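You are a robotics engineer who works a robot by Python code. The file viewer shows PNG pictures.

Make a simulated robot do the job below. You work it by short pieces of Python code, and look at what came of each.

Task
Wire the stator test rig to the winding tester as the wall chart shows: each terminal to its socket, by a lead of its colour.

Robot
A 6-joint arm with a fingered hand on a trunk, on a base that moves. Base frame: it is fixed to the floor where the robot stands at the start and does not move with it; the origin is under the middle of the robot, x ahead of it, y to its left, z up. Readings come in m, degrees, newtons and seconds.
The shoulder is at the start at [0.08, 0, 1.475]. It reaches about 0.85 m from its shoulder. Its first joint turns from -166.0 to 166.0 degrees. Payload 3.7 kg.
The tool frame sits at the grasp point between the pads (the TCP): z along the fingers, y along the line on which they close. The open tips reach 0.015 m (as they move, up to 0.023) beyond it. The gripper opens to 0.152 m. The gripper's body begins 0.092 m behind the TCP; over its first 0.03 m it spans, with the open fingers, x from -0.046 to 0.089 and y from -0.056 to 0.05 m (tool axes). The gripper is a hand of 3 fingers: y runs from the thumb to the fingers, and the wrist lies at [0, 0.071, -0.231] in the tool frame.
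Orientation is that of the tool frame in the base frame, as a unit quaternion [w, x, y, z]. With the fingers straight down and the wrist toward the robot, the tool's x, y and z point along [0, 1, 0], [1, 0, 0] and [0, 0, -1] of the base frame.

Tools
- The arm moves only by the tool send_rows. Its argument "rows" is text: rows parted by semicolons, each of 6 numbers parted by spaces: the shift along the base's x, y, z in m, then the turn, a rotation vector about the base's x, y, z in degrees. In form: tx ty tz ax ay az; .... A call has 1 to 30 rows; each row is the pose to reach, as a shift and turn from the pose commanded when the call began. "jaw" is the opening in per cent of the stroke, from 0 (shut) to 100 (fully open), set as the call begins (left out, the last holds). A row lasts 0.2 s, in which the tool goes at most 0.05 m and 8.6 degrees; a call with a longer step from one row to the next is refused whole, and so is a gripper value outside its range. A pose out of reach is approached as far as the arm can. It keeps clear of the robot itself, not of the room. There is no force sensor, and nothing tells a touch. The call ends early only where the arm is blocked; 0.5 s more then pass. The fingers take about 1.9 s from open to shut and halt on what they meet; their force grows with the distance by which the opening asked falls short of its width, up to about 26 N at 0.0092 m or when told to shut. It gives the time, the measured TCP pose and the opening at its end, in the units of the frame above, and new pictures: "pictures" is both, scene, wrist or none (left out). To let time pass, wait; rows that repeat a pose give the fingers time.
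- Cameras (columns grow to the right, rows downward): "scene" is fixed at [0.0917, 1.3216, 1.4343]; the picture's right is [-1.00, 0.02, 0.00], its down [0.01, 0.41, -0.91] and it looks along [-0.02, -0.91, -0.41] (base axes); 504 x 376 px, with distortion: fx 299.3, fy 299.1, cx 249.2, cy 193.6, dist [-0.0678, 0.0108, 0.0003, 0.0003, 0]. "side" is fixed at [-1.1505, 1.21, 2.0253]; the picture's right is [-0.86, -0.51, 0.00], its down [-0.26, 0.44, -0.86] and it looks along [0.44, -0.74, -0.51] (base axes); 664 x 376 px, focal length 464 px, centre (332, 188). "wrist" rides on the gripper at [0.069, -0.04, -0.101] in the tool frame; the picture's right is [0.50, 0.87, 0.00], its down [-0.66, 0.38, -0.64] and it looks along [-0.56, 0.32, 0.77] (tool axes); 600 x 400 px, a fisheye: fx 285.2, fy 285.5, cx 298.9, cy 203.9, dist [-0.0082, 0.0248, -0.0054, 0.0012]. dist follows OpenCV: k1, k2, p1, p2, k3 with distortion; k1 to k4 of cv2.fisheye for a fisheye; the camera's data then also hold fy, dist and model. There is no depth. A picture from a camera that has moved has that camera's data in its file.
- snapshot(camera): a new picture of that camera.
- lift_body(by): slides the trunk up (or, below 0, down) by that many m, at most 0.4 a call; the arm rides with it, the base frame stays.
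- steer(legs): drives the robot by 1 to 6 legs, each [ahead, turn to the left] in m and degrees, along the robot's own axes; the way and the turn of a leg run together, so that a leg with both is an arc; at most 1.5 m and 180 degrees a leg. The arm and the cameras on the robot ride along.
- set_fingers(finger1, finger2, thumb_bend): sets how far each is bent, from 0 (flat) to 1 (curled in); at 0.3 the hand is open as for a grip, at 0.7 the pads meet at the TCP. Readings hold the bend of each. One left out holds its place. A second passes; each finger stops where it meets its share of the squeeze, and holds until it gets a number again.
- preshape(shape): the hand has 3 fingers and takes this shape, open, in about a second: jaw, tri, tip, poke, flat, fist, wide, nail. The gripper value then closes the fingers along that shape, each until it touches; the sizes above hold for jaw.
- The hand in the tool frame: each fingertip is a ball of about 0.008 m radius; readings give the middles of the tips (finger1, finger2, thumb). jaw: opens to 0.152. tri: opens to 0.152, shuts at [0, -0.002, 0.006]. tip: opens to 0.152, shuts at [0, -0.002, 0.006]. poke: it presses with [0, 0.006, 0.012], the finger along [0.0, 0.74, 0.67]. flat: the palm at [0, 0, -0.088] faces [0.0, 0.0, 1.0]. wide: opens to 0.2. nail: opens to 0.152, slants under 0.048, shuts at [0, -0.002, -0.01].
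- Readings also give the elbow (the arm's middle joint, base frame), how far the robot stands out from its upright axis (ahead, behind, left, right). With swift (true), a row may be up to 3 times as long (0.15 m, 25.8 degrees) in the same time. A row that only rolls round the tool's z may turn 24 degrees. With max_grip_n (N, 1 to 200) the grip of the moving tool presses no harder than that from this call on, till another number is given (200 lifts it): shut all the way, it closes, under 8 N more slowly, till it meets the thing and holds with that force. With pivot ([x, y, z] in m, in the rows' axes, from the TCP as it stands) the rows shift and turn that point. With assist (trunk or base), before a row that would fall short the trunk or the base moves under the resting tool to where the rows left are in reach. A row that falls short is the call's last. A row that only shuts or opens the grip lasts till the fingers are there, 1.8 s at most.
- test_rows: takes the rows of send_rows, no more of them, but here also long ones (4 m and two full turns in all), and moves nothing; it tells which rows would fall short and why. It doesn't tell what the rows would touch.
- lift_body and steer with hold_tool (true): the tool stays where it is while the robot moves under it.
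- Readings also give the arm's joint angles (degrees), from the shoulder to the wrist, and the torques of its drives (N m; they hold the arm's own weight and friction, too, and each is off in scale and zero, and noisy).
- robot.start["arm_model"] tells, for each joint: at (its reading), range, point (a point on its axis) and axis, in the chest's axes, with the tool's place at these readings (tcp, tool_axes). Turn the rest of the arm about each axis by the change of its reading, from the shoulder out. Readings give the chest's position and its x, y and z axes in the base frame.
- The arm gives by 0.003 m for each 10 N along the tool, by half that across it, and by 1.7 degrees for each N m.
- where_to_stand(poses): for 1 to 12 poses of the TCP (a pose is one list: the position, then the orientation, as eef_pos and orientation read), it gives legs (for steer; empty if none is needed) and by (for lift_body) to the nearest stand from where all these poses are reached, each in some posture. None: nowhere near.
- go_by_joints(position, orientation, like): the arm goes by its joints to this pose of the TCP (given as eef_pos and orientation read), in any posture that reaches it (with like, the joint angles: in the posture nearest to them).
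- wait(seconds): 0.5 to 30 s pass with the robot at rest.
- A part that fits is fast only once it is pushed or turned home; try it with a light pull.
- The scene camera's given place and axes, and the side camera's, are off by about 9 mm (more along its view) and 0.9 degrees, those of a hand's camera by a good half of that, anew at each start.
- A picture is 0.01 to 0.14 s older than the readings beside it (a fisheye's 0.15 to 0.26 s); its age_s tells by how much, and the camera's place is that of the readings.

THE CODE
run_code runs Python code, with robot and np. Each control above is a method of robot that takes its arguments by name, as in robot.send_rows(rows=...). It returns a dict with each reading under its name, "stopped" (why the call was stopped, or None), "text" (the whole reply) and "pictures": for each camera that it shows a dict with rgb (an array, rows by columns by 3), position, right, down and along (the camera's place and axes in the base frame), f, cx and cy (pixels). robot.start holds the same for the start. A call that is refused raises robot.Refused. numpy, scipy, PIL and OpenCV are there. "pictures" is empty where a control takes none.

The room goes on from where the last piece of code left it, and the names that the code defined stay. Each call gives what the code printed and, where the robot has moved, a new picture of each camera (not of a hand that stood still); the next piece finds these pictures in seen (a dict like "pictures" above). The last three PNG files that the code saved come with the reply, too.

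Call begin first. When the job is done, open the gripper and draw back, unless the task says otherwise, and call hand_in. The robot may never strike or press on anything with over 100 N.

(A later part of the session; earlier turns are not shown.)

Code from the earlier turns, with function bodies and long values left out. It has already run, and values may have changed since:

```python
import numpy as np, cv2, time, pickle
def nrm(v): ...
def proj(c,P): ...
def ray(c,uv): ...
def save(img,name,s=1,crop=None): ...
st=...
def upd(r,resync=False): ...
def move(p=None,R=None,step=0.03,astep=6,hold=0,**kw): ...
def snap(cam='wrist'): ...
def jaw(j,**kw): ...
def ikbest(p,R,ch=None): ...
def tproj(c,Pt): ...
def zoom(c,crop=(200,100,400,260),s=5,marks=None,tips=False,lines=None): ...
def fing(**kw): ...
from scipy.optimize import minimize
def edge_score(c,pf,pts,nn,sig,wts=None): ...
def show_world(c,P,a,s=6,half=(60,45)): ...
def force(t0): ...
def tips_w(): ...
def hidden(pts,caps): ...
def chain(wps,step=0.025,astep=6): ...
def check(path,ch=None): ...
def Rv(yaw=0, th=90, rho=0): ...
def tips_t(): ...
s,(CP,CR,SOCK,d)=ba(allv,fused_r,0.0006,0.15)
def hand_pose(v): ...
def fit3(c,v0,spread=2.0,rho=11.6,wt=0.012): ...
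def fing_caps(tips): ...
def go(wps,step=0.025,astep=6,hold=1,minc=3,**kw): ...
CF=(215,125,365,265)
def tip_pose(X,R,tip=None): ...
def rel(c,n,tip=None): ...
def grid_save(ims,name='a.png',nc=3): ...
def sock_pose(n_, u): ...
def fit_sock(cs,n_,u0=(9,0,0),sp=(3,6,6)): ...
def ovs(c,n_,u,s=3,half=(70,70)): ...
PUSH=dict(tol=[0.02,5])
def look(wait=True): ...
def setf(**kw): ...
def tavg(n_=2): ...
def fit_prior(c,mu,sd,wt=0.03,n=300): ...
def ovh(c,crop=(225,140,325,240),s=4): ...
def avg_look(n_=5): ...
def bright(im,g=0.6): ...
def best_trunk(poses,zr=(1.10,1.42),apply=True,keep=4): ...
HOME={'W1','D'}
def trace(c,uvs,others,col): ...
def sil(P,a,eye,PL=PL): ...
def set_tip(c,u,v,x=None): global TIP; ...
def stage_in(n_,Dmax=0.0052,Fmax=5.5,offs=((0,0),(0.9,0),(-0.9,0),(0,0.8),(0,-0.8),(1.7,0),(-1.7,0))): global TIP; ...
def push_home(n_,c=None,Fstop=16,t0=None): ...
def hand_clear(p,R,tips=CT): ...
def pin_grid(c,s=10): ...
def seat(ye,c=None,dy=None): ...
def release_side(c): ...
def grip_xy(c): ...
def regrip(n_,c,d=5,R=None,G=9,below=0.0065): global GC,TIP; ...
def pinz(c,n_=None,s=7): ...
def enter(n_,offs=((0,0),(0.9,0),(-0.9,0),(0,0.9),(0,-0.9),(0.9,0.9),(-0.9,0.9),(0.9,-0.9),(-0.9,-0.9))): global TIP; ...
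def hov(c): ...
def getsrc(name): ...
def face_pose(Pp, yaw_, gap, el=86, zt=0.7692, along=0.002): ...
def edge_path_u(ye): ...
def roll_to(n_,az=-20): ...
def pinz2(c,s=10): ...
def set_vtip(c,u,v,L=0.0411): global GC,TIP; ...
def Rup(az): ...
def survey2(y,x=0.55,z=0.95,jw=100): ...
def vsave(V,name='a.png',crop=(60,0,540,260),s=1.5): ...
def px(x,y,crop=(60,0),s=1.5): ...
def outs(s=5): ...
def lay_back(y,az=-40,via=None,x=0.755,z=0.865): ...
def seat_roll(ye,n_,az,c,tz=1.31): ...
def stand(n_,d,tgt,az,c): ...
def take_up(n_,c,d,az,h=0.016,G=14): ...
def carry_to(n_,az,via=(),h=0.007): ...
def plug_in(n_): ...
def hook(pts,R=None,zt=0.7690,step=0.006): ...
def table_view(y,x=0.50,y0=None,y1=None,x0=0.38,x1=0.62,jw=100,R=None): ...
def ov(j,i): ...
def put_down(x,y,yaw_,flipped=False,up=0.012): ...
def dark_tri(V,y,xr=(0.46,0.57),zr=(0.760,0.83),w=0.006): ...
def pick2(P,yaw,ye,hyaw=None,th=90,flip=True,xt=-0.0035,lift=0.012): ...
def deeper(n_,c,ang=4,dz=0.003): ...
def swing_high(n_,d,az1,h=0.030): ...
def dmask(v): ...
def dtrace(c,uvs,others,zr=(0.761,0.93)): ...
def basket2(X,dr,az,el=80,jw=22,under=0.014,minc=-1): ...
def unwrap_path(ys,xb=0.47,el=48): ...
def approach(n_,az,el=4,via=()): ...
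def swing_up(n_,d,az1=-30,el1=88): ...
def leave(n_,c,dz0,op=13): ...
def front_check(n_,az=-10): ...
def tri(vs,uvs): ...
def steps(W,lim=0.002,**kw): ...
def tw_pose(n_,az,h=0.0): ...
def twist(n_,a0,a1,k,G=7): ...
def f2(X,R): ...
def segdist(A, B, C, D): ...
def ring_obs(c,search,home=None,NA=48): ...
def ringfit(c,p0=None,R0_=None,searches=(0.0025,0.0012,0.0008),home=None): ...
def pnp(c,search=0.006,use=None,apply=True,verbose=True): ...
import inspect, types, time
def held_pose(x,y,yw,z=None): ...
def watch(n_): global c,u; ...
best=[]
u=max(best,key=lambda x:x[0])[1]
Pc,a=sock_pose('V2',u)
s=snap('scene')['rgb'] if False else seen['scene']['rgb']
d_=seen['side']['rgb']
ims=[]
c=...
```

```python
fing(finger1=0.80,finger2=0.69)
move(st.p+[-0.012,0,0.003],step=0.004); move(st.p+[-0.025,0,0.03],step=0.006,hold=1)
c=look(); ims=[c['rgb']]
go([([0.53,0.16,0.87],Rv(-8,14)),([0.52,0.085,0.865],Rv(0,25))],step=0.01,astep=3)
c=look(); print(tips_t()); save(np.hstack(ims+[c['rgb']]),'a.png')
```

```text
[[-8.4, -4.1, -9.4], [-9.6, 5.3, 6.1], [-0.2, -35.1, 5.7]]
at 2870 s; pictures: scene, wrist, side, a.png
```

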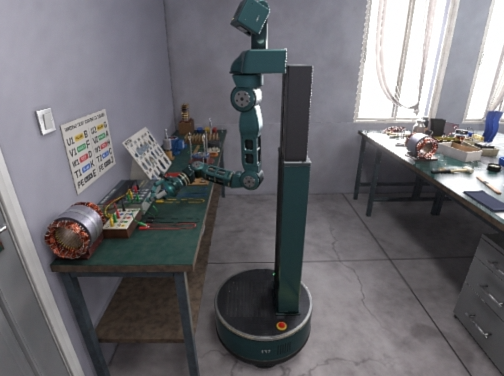

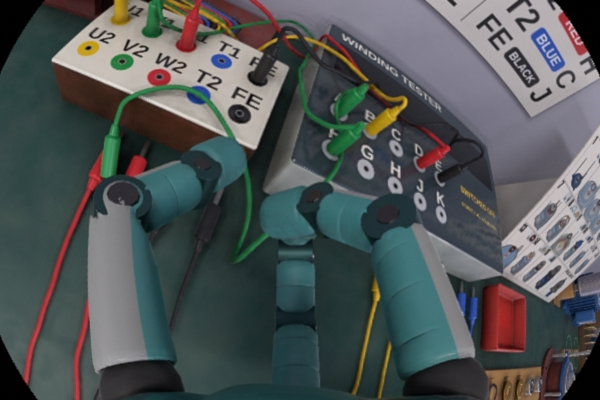

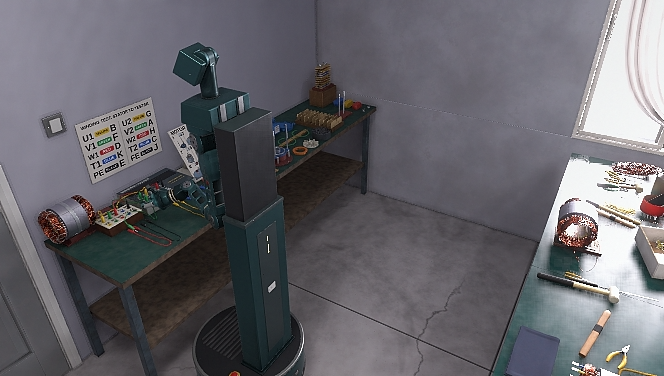

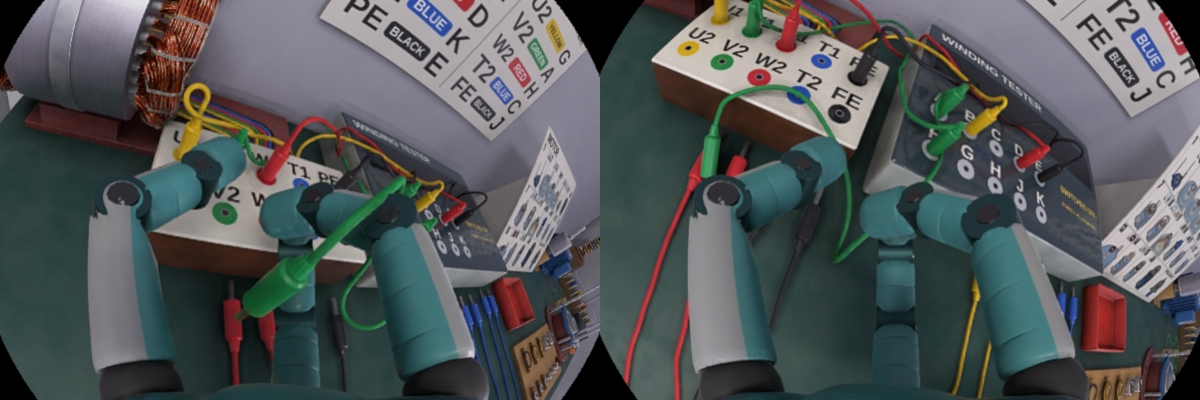

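```python
move(st.p+[-0.03,0,0.03],step=0.01)
fing(finger2=0.55); fing(finger1=0.55); jaw(100); print(tips_t())
go([([0.46,0.15,0.90],Rv(0,35))],step=0.02)
c1=avg_look(2); pnp(c1)
go([([0.47,0.23,0.90],Rv(-15,40))],step=0.02)
c2=avg_look(2); pnp(c2)
save(np.hstack([bright(zoom(x,(130,40,430,280),3),0.7) for x in (c1,c2)]),'a.png')
```

```text
[[73.6, 42.1, 5.7], [-73.4, 41.5, 6.2], [1.5, -84.7, 6.2]]
pnp holes 9 ring (492, 516) true-cmd [ 0.8 -0.5 -0.1] [-0.69 -0.04 -0.05]
pnp holes 5 ring (436, 443) true-cmd [ 1.4 -0.5  0.7] [-0.7   0.13  0.13]
at 2880 s; pictures: scene, wrist, side, a.png
```

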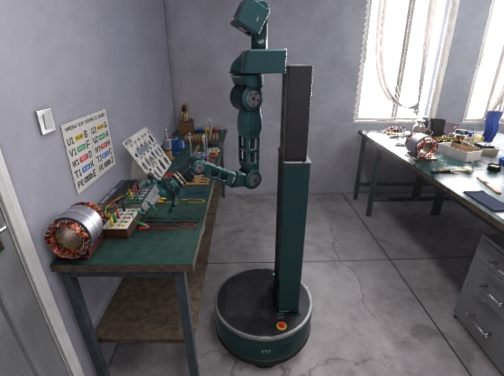

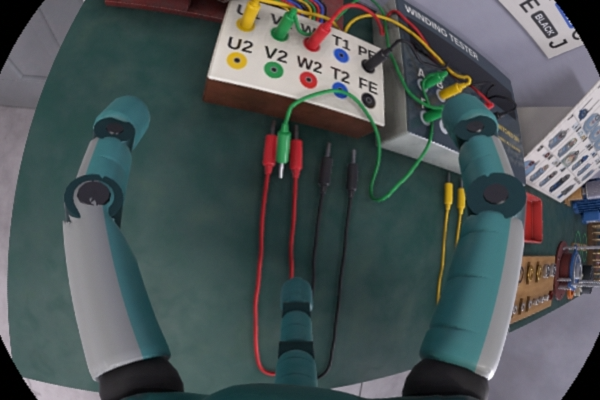

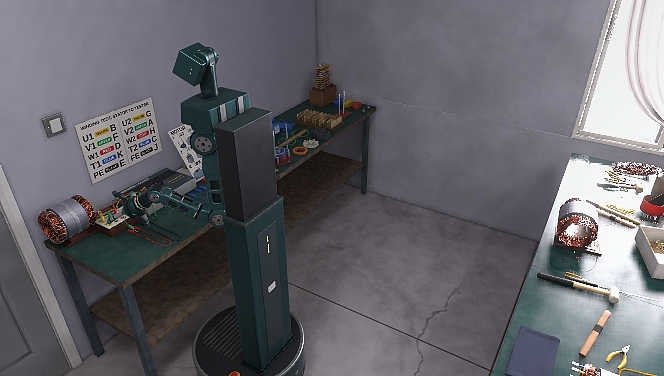

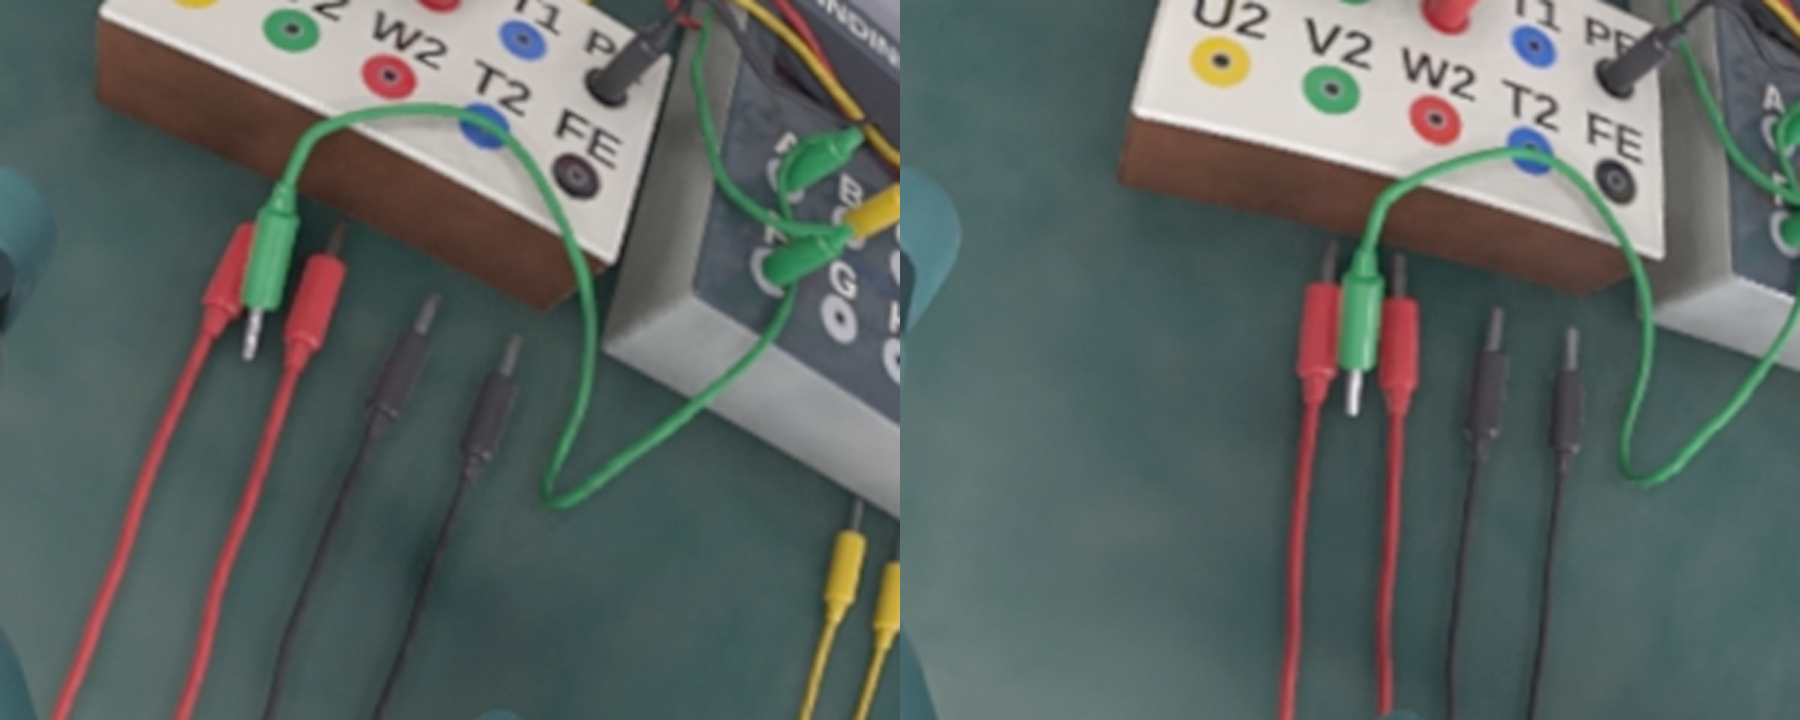

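```python
print(getsrc('tri')); print(getsrc('basket')); 
A_=tri([(c1,(212.3,159)),(c2,(280.7,177.4))]) if False else None
def tri2(obs):
    A=np.zeros((3,3)); b=np.zeros(3)
    for cc,uv in obs:
        o,d=ray(cc,uv); d=np.ravel(d); d=d/np.linalg.norm(d); M=np.eye(3)-np.outer(d,d); A+=M; b+=M@np.ravel(o)
    X=np.linalg.solve(A,b); return X,[np.round(proj(cc,X)[0]-np.array(uv),1) for cc,uv in obs]
for nm,a,b in (('tip',(212.3,159),(280.7,177.4)),('bot',(216.5,141.5),(282.3,161)),('top',(223,110.5),(284.4,131.3)),('rel',(225.4,101.4),(285.7,123))):
    print(nm,tri2([(c1,a),(c2,b)]))
```

```text
('h1.py', "def tri(obs):\n    A=np.zeros((3,3)); b=np.zeros(3)\n    for c,uv in obs:\n        d=ray(c,uv)[0]; M=np.eye(3)-np.outer(d,d); A+=M; b+=M@c['position']\n    X=np.linalg.solve(A,b)\n    return X,[float(np.round(np.linalg.norm(proj(c,X)[0]-uv),1)) for c,uv in obs]\n")
('h58.py', 'def basket(X,az,el=80,jw=16,under=0.013,minc=-1,side=0.003):\n    jaw(jw); R=Rv(az,el); p=np.array(X)-R@np.array([0,0,0.006-under])\n    go([(p+[-0.01,0,0.06],R)],step=0.03,astep=7,minc=minc); go([(p,R)],step=0.01,minc=minc); c=look(); ims=[zoom(c,(180,90,420,290),2)]\n    jaw(0,max_grip_n=5); c=look(); ims.append(zoom(c,(180,90,420,290),2)); print(tips_t()); return ims\n\n')
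Traceback (most recent call last):
  File "code363", line 9, in <module>
    print(nm,tri2([(c1,a),(c2,b)]))
             ~~~~^^^^^^^^^^^^^^^^^
  File "code363", line 6, in tri2
    o,d=ray(cc,uv); d=np.ravel(d); d=d/np.linalg.norm(d); M=np.eye(3)-np.outer(d,d); A+=M; b+=M@np.ravel(o)
    ^^^
ValueError: not enough values to unpack (expected 2, got 1)
at 2880 s; pictures: none, as the robot has not moved
```

```python
T={}
for nm,a,b in (('tip',(212.3,159),(280.7,177.4)),('bot',(216.5,141.5),(282.3,161)),('top',(223,110.5),(284.4,131.3)),('rel',(225.4,101.4),(285.7,123))):
    T[nm],e=tri([(c1,np.array(a)),(c2,np.array(b))]); print(nm,T[nm],e)
a=nrm(T['tip']-T['rel']); print(a,np.linalg.norm(T['tip']-T['top']))
Cg=trace(c1,[(228,92),(236,82),(255,77),(280,76),(300,88),(318,115),(327,150),(322,180),(313,205),(340,190),(370,170),(392,145)],[c2],'green')
print(Cg)
```

```text
Traceback (most recent call last):
  File "code364", line 3, in <module>
    T[nm],e=tri([(c1,np.array(a)),(c2,np.array(b))]); print(nm,T[nm],e)
            ~~~^^^^^^^^^^^^^^^^^^^^^^^^^^^^^^^^^^^^^
TypeError: tri() missing 1 required positional argument: 'uvs'
at 2880 s; pictures: none, as the robot has not moved
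```

```python
T={}
for nm,a,b in (('tip',(212.3,159),(280.7,177.4)),('bot',(216.5,141.5),(282.3,161)),('top',(223,110.5),(284.4,131.3)),('rel',(225.4,101.4),(285.7,123))):
    r_=tri([c1,c2],[np.array(a),np.array(b)]); print(nm,r_); T[nm]=r_[0] if isinstance(r_,tuple) else r_
a=nrm(T['tip']-T['rel']); print(a,np.linalg.norm(T['tip']-T['top']))
Cg=trace(c1,[(228,92),(236,82),(255,77),(280,76),(300,88),(318,115),(327,150),(322,180),(313,205),(340,190),(370,170),(392,145)],[c2],'green')
print(Cg)
```

```text
tip (array([0.5132, 0.1907, 0.7625]), [[0.0, -0.0], [-0.0, 0.0]])
bot (array([0.5272, 0.1939, 0.7719]), [[0.0, -0.1], [-0.0, 0.1]])
top (array([0.5504, 0.2007, 0.7889]), [[0.2, -0.2], [-0.1, 0.2]])
rel (array([0.5561, 0.2023, 0.7952]), [[0.1, -0.1], [-0.1, 0.1]])
[-0.7775 -0.2102 -0.5927] 0.04669903639262812
(228, 92) [([0.5624, 0.204, 0.8013], 0.2), ([0.4774, 0.1959, 0.9301], 0.16)]
(236, 82) [([0.5709, 0.2016, 0.8083], 0.2), ([0.4803, 0.1949, 0.9338], 0.16)]
(255, 77) [([0.4858, 0.1897, 0.9341], 0.16), ([0.5038, 0.1895, 0.9114], 0.15)]
(280, 76) [([0.4936, 0.1812, 0.932], 0.15), ([0.5343, 0.1762, 0.8848], 0.12)]
(300, 88) [([0.5784, 0.1507, 0.8319], 0.14), ([0.5762, 0.1513, 0.8345], 0.14)]
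(318, 115) [([0.5061, 0.1524, 0.9049], 0.15), ([0.5798, 0.1201, 0.8086], 0.12)]
(327, 150) [([0.5093, 0.129, 0.8735], 0.16), ([0.5617, 0.0931, 0.7892], 0.15)]
(322, 180) [([0.5397, 0.0799, 0.7676], 0.16), ([0.5063, 0.1106, 0.8371], 0.16)]
(313, 205) [([0.5032, 0.0902, 0.7869], 0.14)]
(340, 190) [([0.5207, 0.0763, 0.805], 0.16)]
(370, 170) [([0.5491, 0.0554, 0.8153], 0.13)]
(392, 145) [([0.5881, 0.0363, 0.8183], 0.14)]
[[0.5624, 0.204, 0.8013], [0.5709, 0.2016, 0.8083], [0.4858, 0.1897, 0.9341], [0.4936, 0.1812, 0.932], [0.5784, 0.1507, 0.8319], [0.5061, 0.1524, 0.9049], [0.5093, 0.129, 0.8735], [0.5397, 0.0799, 0.7676], [0.5032, 0.0902, 0.7869], [0.5207, 0.0763, 0.805], [0.5491, 0.0554, 0.8153], [0.5881, 0.0363, 0.8183]]
at 2880 s; pictures: none, as the robot has not moved
```

```python
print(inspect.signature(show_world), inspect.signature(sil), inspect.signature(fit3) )
print(getsrc('fit_sock')[1]); print(getsrc('fit_table')[1] if getsrc('fit_table') else None)
a=nrm(T['tip']-T['top']); Pc=T['tip']-a*0.0331; print(Pc,a)
yw=np.degrees(np.arctan2(-a[1],-a[0])); print(yw)
R=Rv(yw,69); G=Pc-a*0.0055; p=G-R@np.array([0,-0.0105,0.0065])
TO=np.array([[0.0104,0.006,0.0057],[-0.0104,0.006,0.0057],[0,-0.025,0.006]])
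print(hand_clear(p,R,TO), p+TO@R.T)
best_trunk([(p,R),(p-R[:,2]*0.05,R),(st.p,st.R)])
setf(finger1=0.70,finger2=0.70,thumb_bend=0.60)
go([(p-R[:,2]*0.06,R),(p-R[:,2]*0.02,R)],step=0.02)
c3=avg_look(2); pnp(c3)
save(bright(show_world(c3,Pc,a,s=6,half=(55,55)),0.7),'a.png')
```

```text
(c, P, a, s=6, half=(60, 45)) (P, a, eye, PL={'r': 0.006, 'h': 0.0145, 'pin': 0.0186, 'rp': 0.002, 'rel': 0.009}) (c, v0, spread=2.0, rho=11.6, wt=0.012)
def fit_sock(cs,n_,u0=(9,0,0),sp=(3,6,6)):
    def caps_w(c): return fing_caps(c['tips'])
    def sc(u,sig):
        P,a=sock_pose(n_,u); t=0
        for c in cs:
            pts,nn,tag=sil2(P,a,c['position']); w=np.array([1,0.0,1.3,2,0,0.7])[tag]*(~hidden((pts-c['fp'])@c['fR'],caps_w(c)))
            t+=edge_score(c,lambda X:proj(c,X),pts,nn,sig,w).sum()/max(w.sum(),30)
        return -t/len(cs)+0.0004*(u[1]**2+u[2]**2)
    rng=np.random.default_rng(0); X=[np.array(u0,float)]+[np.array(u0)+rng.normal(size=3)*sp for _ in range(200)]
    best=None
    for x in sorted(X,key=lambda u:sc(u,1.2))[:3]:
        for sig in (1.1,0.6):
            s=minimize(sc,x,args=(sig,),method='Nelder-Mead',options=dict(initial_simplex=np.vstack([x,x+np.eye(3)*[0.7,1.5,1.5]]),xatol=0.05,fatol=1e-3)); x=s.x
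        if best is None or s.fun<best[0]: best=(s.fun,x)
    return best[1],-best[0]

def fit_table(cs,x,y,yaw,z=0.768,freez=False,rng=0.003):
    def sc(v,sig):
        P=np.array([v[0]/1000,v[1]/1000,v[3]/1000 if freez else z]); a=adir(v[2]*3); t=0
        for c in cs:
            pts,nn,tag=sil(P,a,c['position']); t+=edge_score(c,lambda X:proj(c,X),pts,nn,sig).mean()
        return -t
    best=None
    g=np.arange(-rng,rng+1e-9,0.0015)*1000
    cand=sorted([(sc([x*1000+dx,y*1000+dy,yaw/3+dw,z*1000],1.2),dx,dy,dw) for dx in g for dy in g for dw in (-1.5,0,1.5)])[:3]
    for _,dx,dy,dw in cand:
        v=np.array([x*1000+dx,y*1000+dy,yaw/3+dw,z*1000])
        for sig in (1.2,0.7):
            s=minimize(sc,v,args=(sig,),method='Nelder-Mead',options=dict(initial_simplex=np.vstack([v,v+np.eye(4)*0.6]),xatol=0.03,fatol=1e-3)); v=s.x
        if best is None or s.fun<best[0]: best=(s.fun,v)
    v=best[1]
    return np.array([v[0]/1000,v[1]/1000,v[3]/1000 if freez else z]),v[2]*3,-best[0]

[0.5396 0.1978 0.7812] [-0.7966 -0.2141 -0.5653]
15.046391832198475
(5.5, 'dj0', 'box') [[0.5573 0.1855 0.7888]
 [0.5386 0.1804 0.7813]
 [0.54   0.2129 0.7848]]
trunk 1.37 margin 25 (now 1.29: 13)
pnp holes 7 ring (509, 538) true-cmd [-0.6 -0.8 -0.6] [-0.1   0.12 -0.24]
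at 2888 s; pictures: scene, wrist, side, a.png
```

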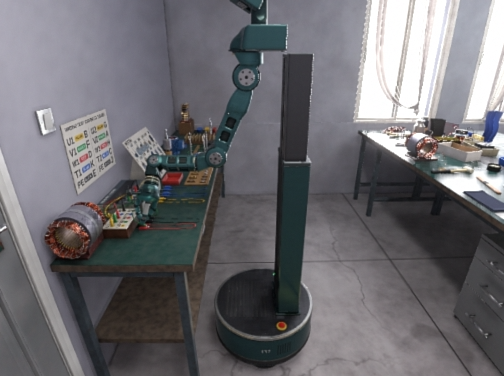

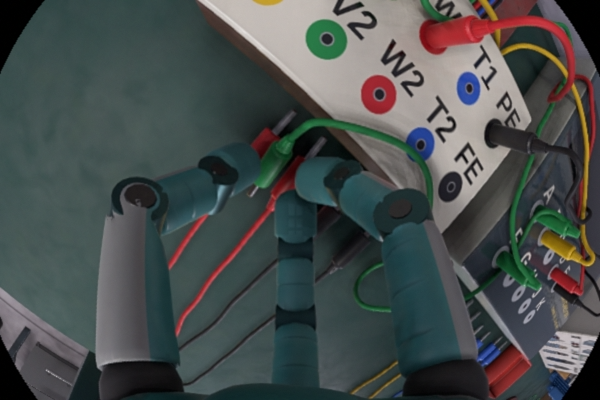

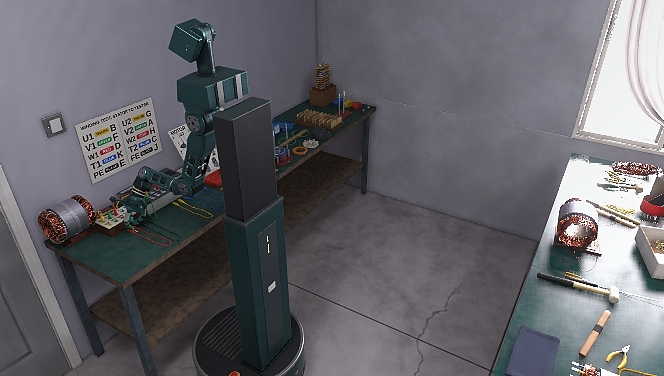

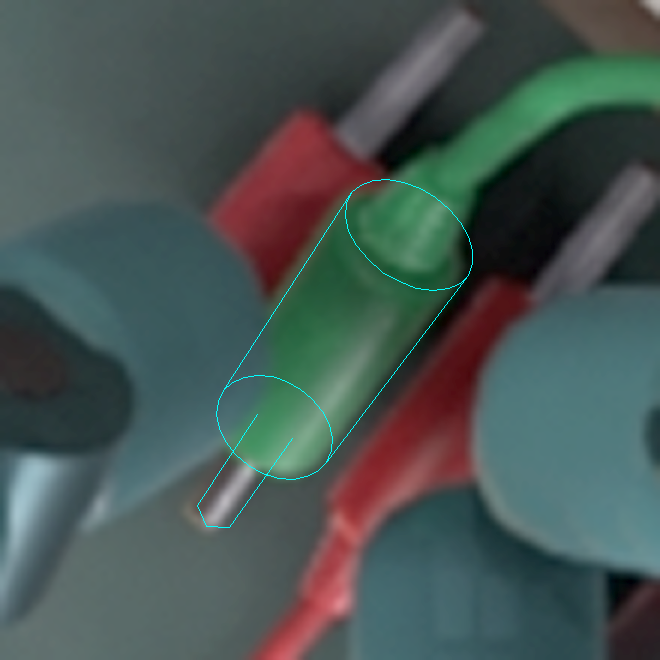

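```python
def fit_free(cs,Pc,a):
    e1=nrm(np.cross(a,[0,0,1.])) if abs(a[2])<0.95 else nrm(np.cross(a,[1.,0,0])); e2=np.cross(a,e1)
    def pose(v): return Pc+v[:3]/1000,nrm(a+(e1*v[3]+e2*v[4])*0.04)
    def sc(v,sig):
        P,b=pose(v); t=0
        for c in cs:
            pts,nn,tag=sil(P,b,c['position']); w=1.0*(~hidden((pts-c['fp'])@c['fR'],fing_caps(c['tips'])))
            t+=edge_score(c,lambda X:proj(c,X),pts,nn,sig,w).sum()/max(w.sum(),30)
        return -t/len(cs)+0.004*(v**2).sum()
    v=np.zeros(5)
    for sig in (1.3,0.7):
        s=minimize(sc,v,args=(sig,),method='Nelder-Mead',options=dict(initial_simplex=np.vstack([v,v+np.eye(5)*0.7]),xatol=0.03,fatol=1e-3)); v=s.x
    print('fit',v.round(1),'score %.2f'%-s.fun); return pose(v)
Pc,a=fit_free([c1,c2,c3],Pc,a); print(Pc,a)
G=Pc-a*0.0055; p=G-R@np.array([0,-0.0105,0.007]); dev=c3['fp']-c3['cp']
t0=tavg(2)[0]
move(p-dev,R,step=0.004,hold=1); c=avg_look(2); pnp(c); print(force(t0).round(1))
Pc2,a2=fit_free([c],Pc,a)
print('grip point in tool',(c['fR'].T@(Pc-a*0.0055-c['fp'])*1000).round(1),(c['fR'].T@(Pc2-a2*0.0055-c['fp'])*1000).round(1),c['fR'].T@a,tips_t())
save(bright(show_world(c,Pc,a,s=6,half=(55,55)),0.7),'a.png')
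```

```text
fit [-0.6  0.3 -0.6 -0.2  1.5] score 3.89
[0.5389 0.1981 0.7806] [-0.7601 -0.2129 -0.614 ]
pnp holes 6 ring (505, 568) true-cmd [-0.5  0.1 -0.2] [-0.09  0.11 -0.24]
[ 0.4  0.  -0.8]
fit [ 0.   0.2  0.3 -0.   0. ] score 2.87
grip point in tool [-0.5 -9.7  7.2] [-0.3 -9.8  7. ] [-0.9562  0.011   0.2925] [[8.5, 4.8, 5.4], [-7.7, 4.0, 5.5], [0.6, -26.6, 5.6]]
at 2891 s; pictures: scene, wrist, side, a.png
```

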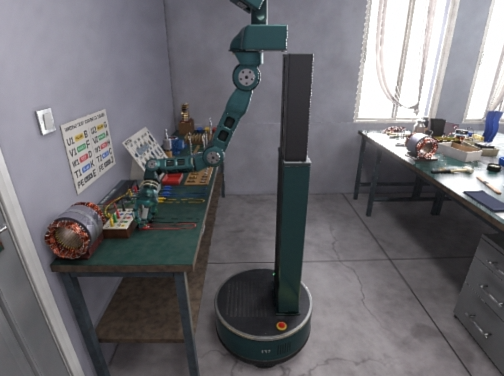

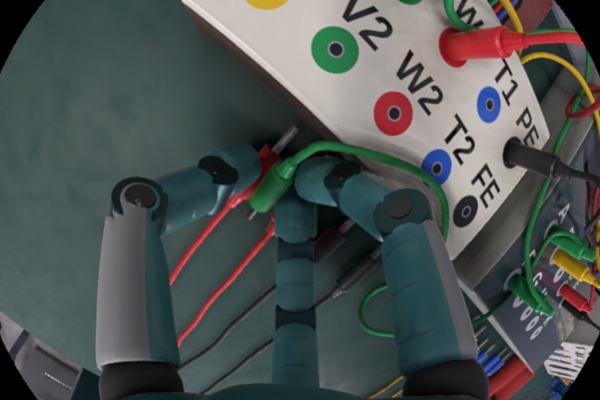

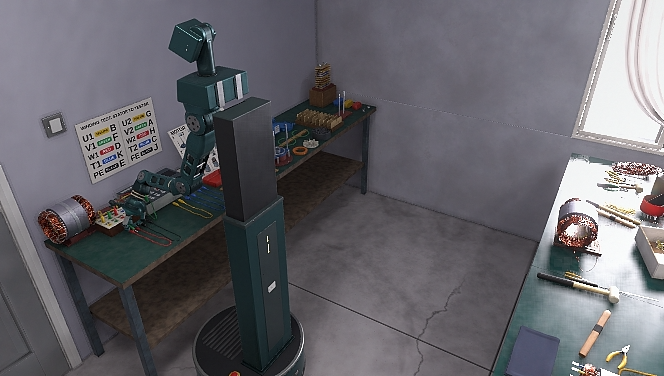

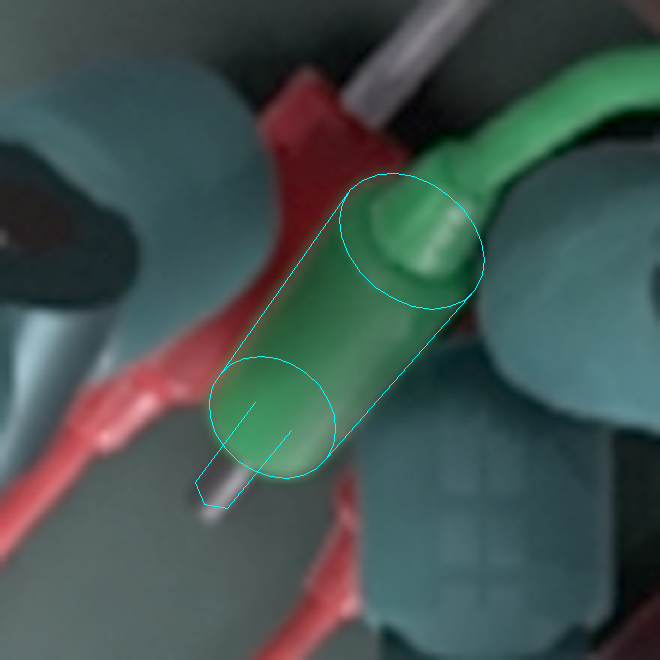

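```python
move(st.p+st.R@[-0.0007,0,0.0003],hold=1)
jaw(0,max_grip_n=4); upd(robot.wait(seconds=1)); print(tips_t()); c=look(); ims=[bright(zoom(c,CF,3),0.7)]
jaw(0,max_grip_n=12); jaw(0); print(tips_t())
move(st.p+[-0.003,0,0.012],step=0.003,hold=1); c=avg_look(2); print(tips_t())
v,s_=fit_prior(c,[-5,-8,8.5,-73,0],[1.5,0.7,2.0,5,3]); print(v.round(1),s_); VH=v
ims.append(bright(cv2.resize(ovh(c,CF,3),(450,420)),0.7)); save(np.hstack(ims),'a.png')
```

```text
[[5.8, 4.3, 7.6], [-5.9, 4.1, 6.6], [0.0, -20.8, 7.2]]
[[6.3, 2.5, 6.6], [-6.0, 3.1, 7.3], [-0.5, -19.5, 6.5]]
[[6.3, 2.5, 6.6], [-6.0, 3.1, 7.3], [-0.5, -19.5, 6.5]]
[ -5.8  -8.2   8.4 -72.8  -0.3] 2.3873023854174282
at 2897 s; pictures: scene, wrist, side, a.png
```

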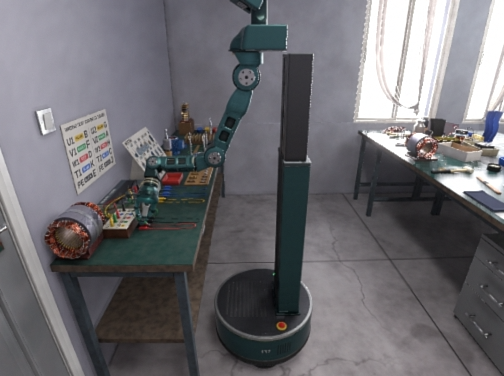

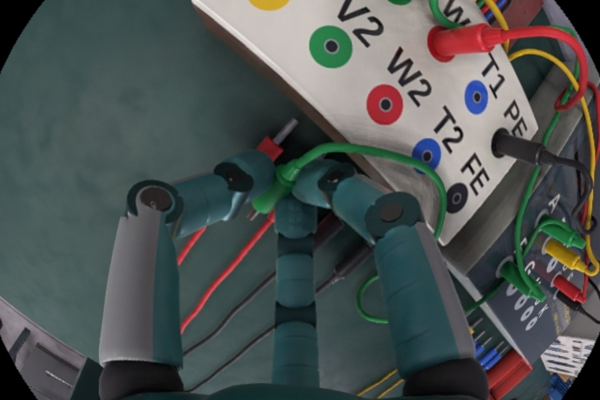

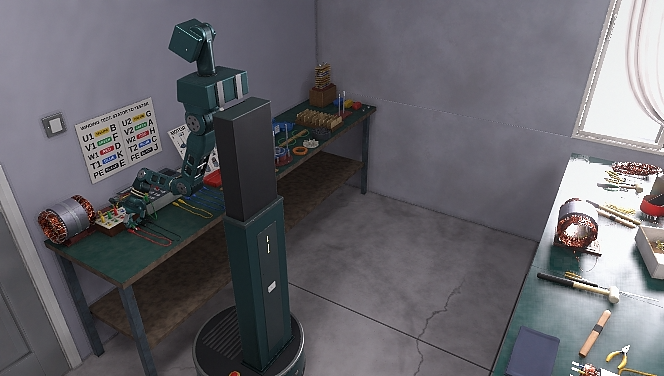

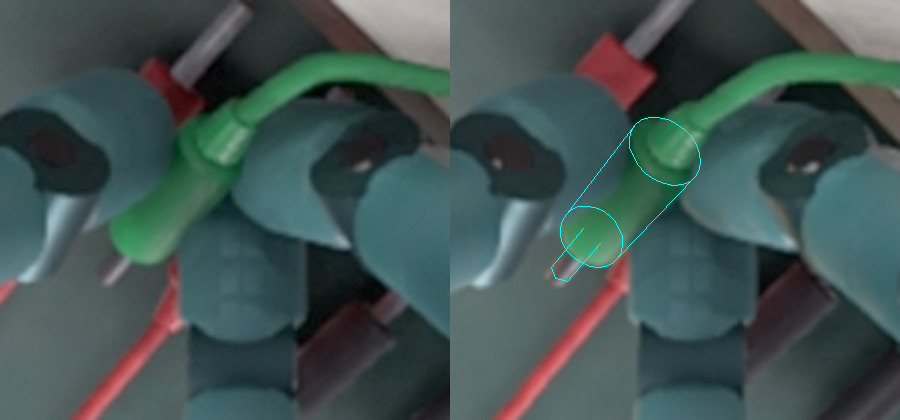

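```python
P_,a_=hand_pose(VH); TIP=P_+a_*0.0331; print(TIP)
R=Rv(-8,18)
for dd in (0.006,0.009,0.012): print(dd,hand_clear(SOCK['V2']-[0,0,dd]-R@TIP,R,np.array(c['tips'])))
W=[(st.p+[-0.015,0,0.04],st.R),([0.53,0.21,0.87],Rv(0,40)),(tip_pose(SOCK['V2']+[-0.035,0,0.025],R),R)]
print(check(chain(W)))
go(W,step=0.015,astep=5)
best_trunk([(tip_pose(SOCK['V2']+[0,0,-0.01],R),R),(st.p,st.R)],zr=(1.2,1.36))
go([(tip_pose(SOCK['V2']+[-0.0115,0.003,0.007],R),R)],step=0.01)
c=avg_look(4); pnp(c); print(tips_t())
v,s_=fit_prior(c,VH,[1.0,0.6,1.3,3,2]); print(v.round(1),s_); VH=v; P_,a_=hand_pose(VH); TIP=P_+a_*0.0331; print(TIP,tproj(c,TIP),rel(c,'V2'))
save(np.hstack([bright(cv2.resize(ovh(c,(225,145,325,245)),(340,340)),0.7),pin_grid(c)]),'b.png')
```

```text
[-0.0374 -0.0084  0.0182]
0.006 (14.5, 'dj1', 'box')
0.009 (11.5, 'dj1', 'box')
0.012 (8.6, 'dj1', 'box')
(25, 21)
trunk 1.36 margin 58 (now 1.37: 54)
pnp holes 3 ring (171, 201) true-cmd [-0.2 -0.8 -1.2] [-0.27 -0.23 -0.26]
[[6.3, 2.5, 6.6], [-5.2, 2.9, 6.4], [-0.5, -19.5, 6.5]]
[ -5.9  -8.3   8.5 -72.5  -1.5] 2.552183373702574
[-0.0375 -0.0091  0.0184] [[248.7295 216.7817]] [-11.2   2.7   5.6]
grid origin 232 194 scale 10
at 2901 s; pictures: scene, wrist, side, b.png
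```

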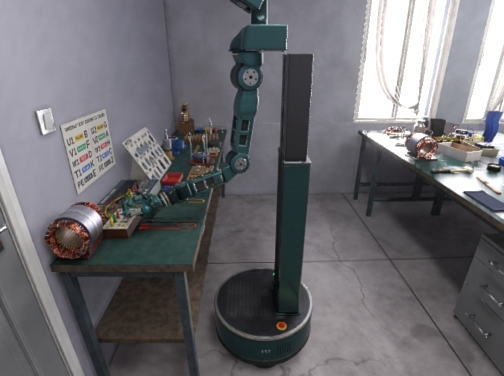

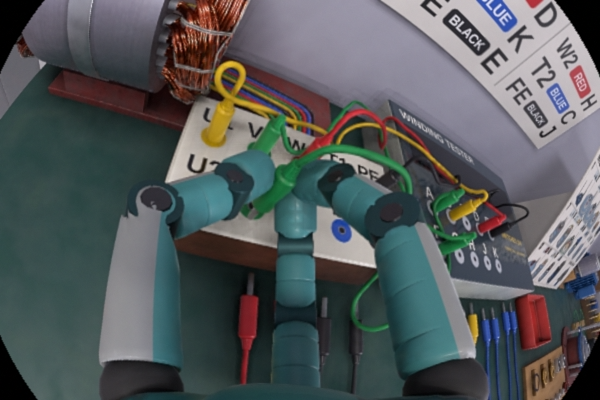

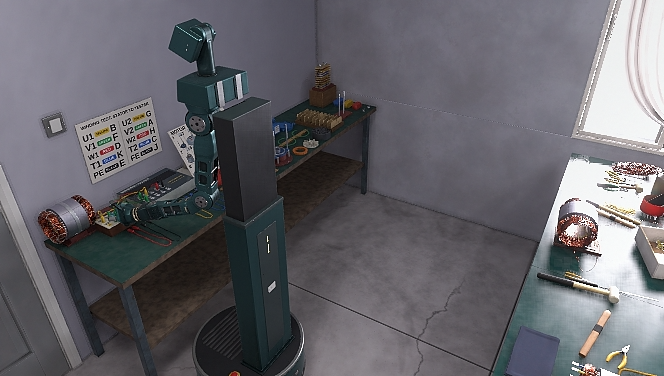

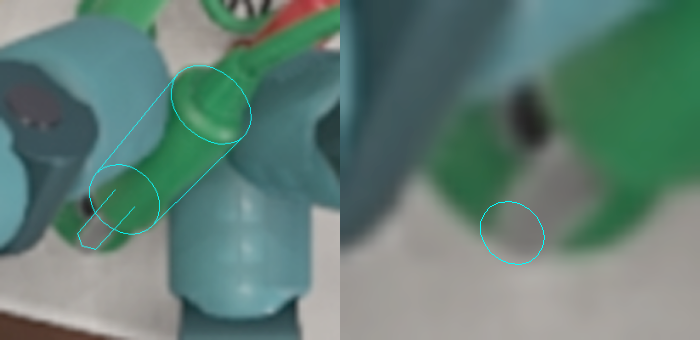

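```python
set_tip(c,249.9,217.0,-0.0375)
c,ims,d=stage_in('V2',Dmax=0.009,Fmax=5.5)
grid_save([bright(i,0.7) for i in ims])
```

```text
TIP [-37.5  -8.4  18.7]
servo 4 [-0.2 -0.4  0.7]
dn [-0.  -0.3 -0.3] dev [-0.2 -1.   0.1] F [ 1.1 -0.  -0.5] 
dn [-0.  -0.3 -2.4] dev [-0.3 -1.  -0.2] F [ 1.   0.5 -0.6] 
dn [ 0.1  0.2 -4.6] dev [-0.2 -0.5 -0.6] F [ 0.4 -1.1  0.6] 
dn [ 0.2  0.  -5.8] dev [-0.1 -0.6  0. ] F [ 1.6 -1.   1. ] 
dn [ 0.2 -0.1 -7.1] dev [-0.1 -0.7  0.5] F [ 0.4 -1.2  3. ] 
dn [ 0.3 -0.1 -8.4] dev [-0.1 -0.7  1. ] F [-1.3 -1.6  5.8] 
STAGED (0, 0) depth 8.4 [[6.3, 2.5, 6.6], [-5.2, 2.9, 6.4], [0.1, -18.8, 5.6]]
at 2915 s; pictures: scene, wrist, side, a.png
```

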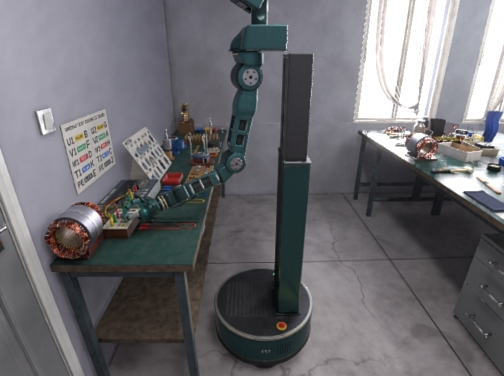

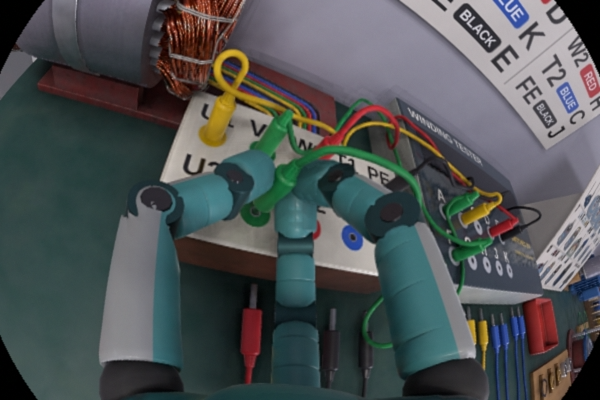

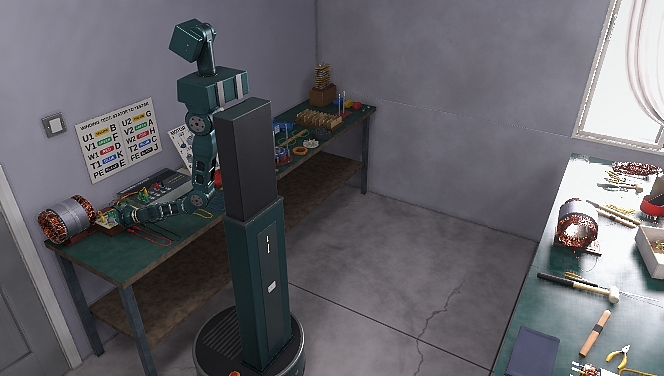

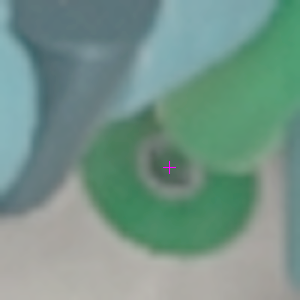

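```python
def release_side(c):
    t=st.p+[0,0,min(0.0035,max(0,st.Fz/1750-0.0008))]; move(t,hold=1,**PUSH)
    b=st.r['bend']; fing(thumb_bend=0.595); fing(finger1=min(b[0],0.705),finger2=min(b[1],0.71))
    move(st.p+st.R@[0.002,0.0015,-0.004],step=0.003,**PUSH); move(st.p+st.R@[0.004,0,-0.005],step=0.004,hold=1)
    setf(finger1=0.60,finger2=0.61,thumb_bend=0.595)
print(st.r['bend'])
c,u=stand('V2',d,'V2',-30,c)
```

```text
[0.7, 0.7, 0.64]
trunk 1.37 margin 34 (now 1.37: 33)
standing [12.4  8.7 -9.1] score 2.29
pnp holes 3 ring (274, 306) true-cmd [-0.4 -0.6  0.1] [ 0.    0.21 -0.  ]
at 2931 s; pictures: scene, wrist, side, a.png
```

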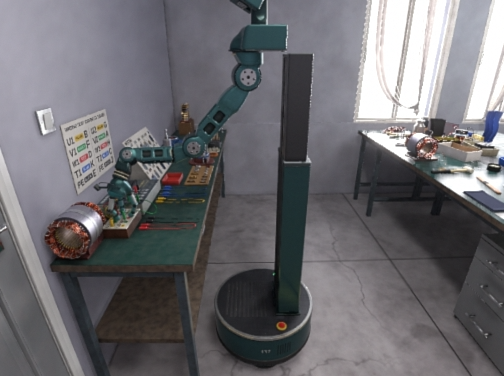

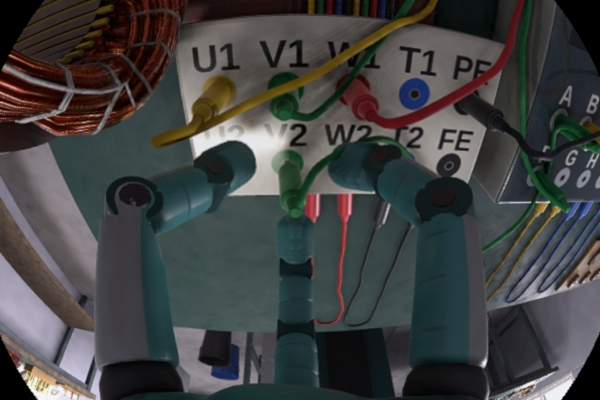

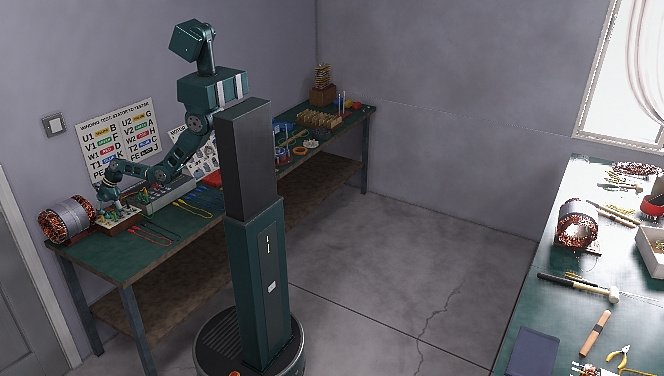

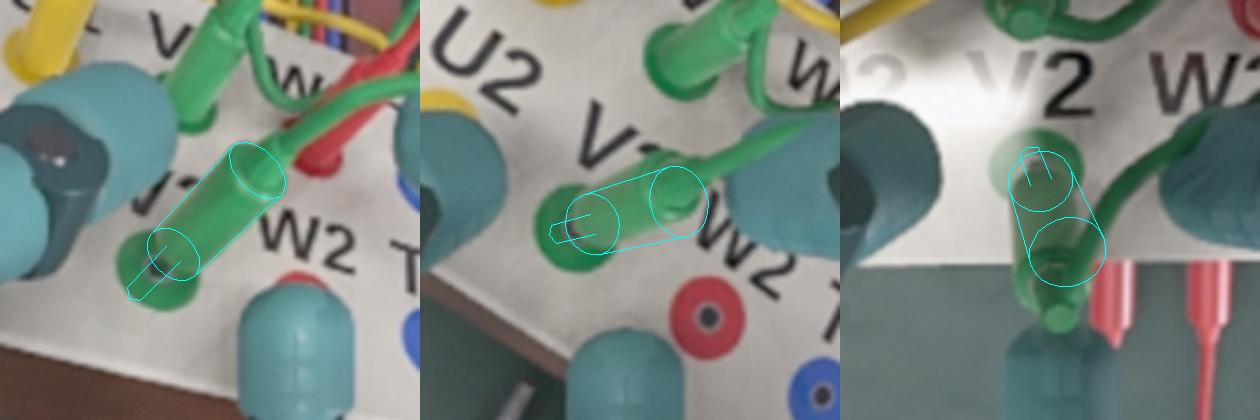

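```python
c=avg_look(2); pnp(c)
u,s_=fit_sock([c],'V2',u0=(8,0,0),sp=(0.7,3,3)); print(u,s_)
save(np.hstack([bright(zoom(c,(220,110,440,260),4),0.6),cv2.resize(bright(ovs(c,'V2',u),0.6),(600,600))]),'a.png')
for az in (-30,-45,-60,-75,-90):
    R=Rv(az,90); print(az,[round(ikbest(tip_pose(SOCK['V2']+[0,0,dz],R,np.array([0,0,0.039])),R)[1]) for dz in (0.01,-0.03)],hand_clear(tip_pose(SOCK['V2']+[0,0,-0.0186],R,np.array([0,0,0.0465])),R))
print(tips_w())
```

```text
pnp holes 3 ring (270, 305) true-cmd [-0.6 -0.6  0.1] [0.   0.18 0.01]
[ 5.8264  6.7431 -5.3276] 2.587394591576984
-30 [46, 44] (18.6, 'mid0', 'plug')
-45 [31, 36] (13.3, 'kn2', 'stator')
-60 [12, 15] (13.2, 'mid2', 'plug')
-75 [-8, -8] (8.1, 'mid2', 'plug')
-90 [12, 15] (6.1, 'mid2', 'plug')
[[0.6143 0.1994 0.8399]
 [0.5743 0.2212 0.8396]
 [0.6152 0.2473 0.8391]]
at 2932 s; pictures: scene, wrist, side, a.png
```

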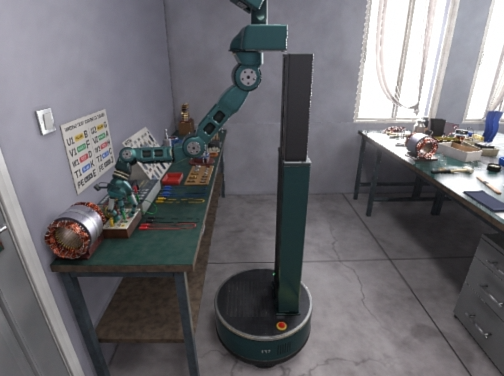

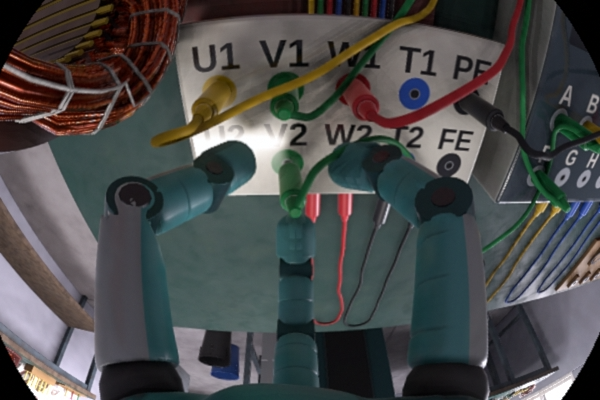

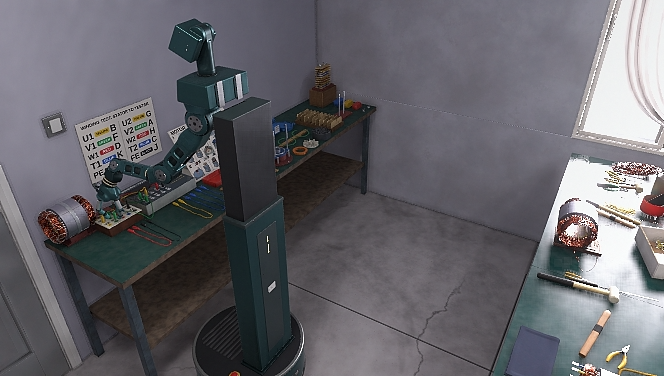

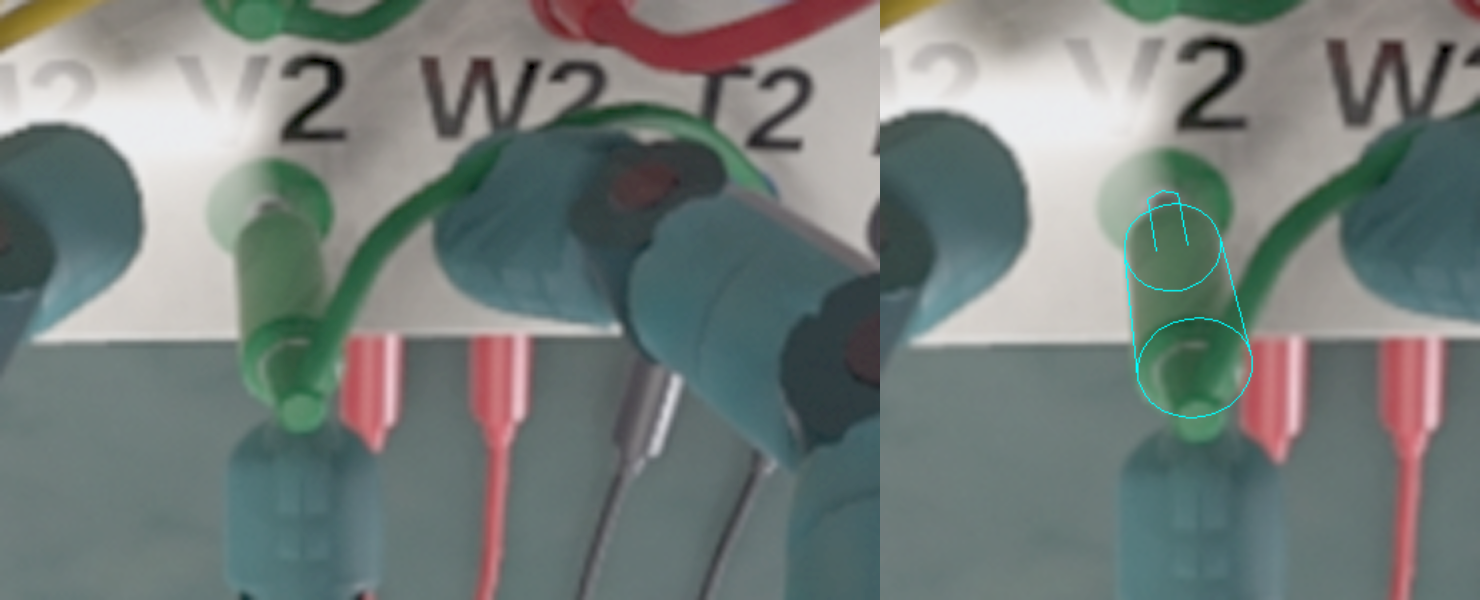

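```python
c=regrip('V2',c,7.5,R=Rv(-40,90),G=9)
ims=[bright(zoom(c,(220,110,400,260),3),0.6)]
jaw(0,max_grip_n=14)
c,t0,D_,dz0=push_home('V2')
ims.append(bright(zoom(c,(220,110,400,260),3),0.6)); save(np.hstack(ims),'a.png')
```

```text
grip off [ 1.2 -0.2] r 12.6 [[12.0, 5.7, 7.6], [-10.2, 5.7, 7.4], [0.6, -13.0, 6.6]]
grip off [ 0.4 -0.2] r 12.6 [[12.0, 5.7, 7.6], [-10.2, 5.7, 7.4], [0.6, -13.0, 6.6]]
TIP [ 0.5 -0.4 46.8] lean 0.7 [[9.7, 7.0, 8.0], [-9.0, 5.5, 6.9], [0.0, -12.3, 5.9]]
start [ 0.   0.  -7.7] dev [ 0.  -0.6 -0.4] F [ 0.4  0.2 -0.8] 
7.7:0N 9.4:5N 13.8:4N 14.7:6N 15.3:7N 16.5:11N 20.1:10N 21.2:11N 21.6:14N 21.9:20N lat [1.  0.8] [[9.5, 6.1, 6.3], [-9.1, 5.1, 6.4], [0.1, -12.4, 6.5]]
at 2951 s; pictures: scene, wrist, side, a.png
```

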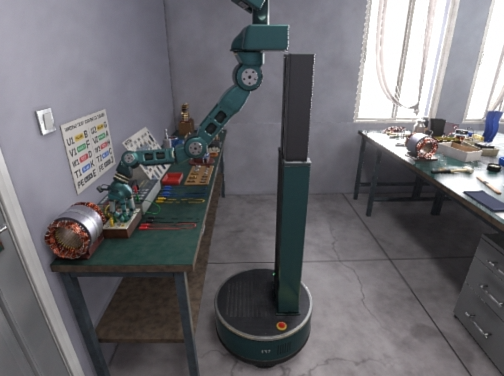

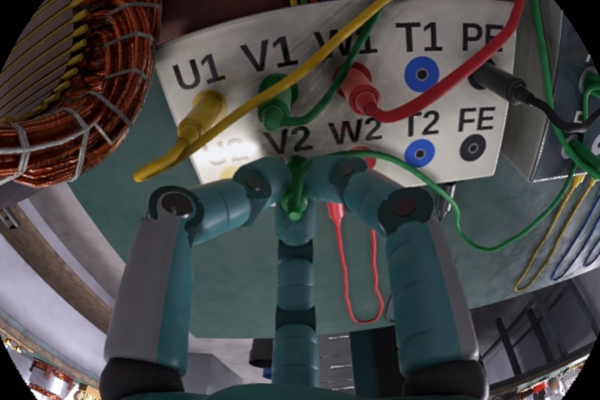

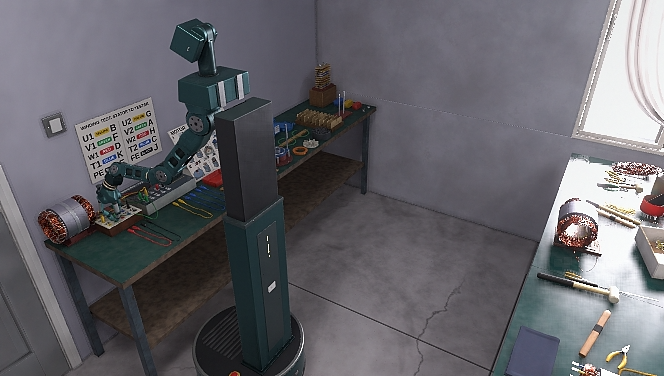

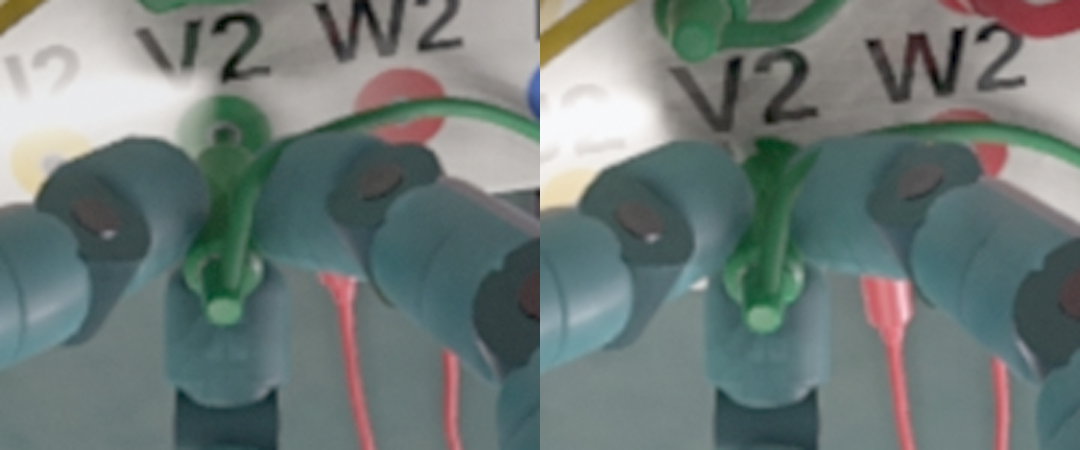

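```python
c=leave('V2',c,dz0,op=13)
r_=front_check('V2')
print(HOME)
```

```text
pnp holes 4 ring (435, 460) true-cmd [-0.3 -1.  -0.6] [-0.05  0.06  0.01]
{'D', 'V2', 'F', 'V1', 'U1', 'A', 'PE', 'E', 'W1', 'B'}
at 2963 s; pictures: scene, wrist, side, a.png, b.png
```

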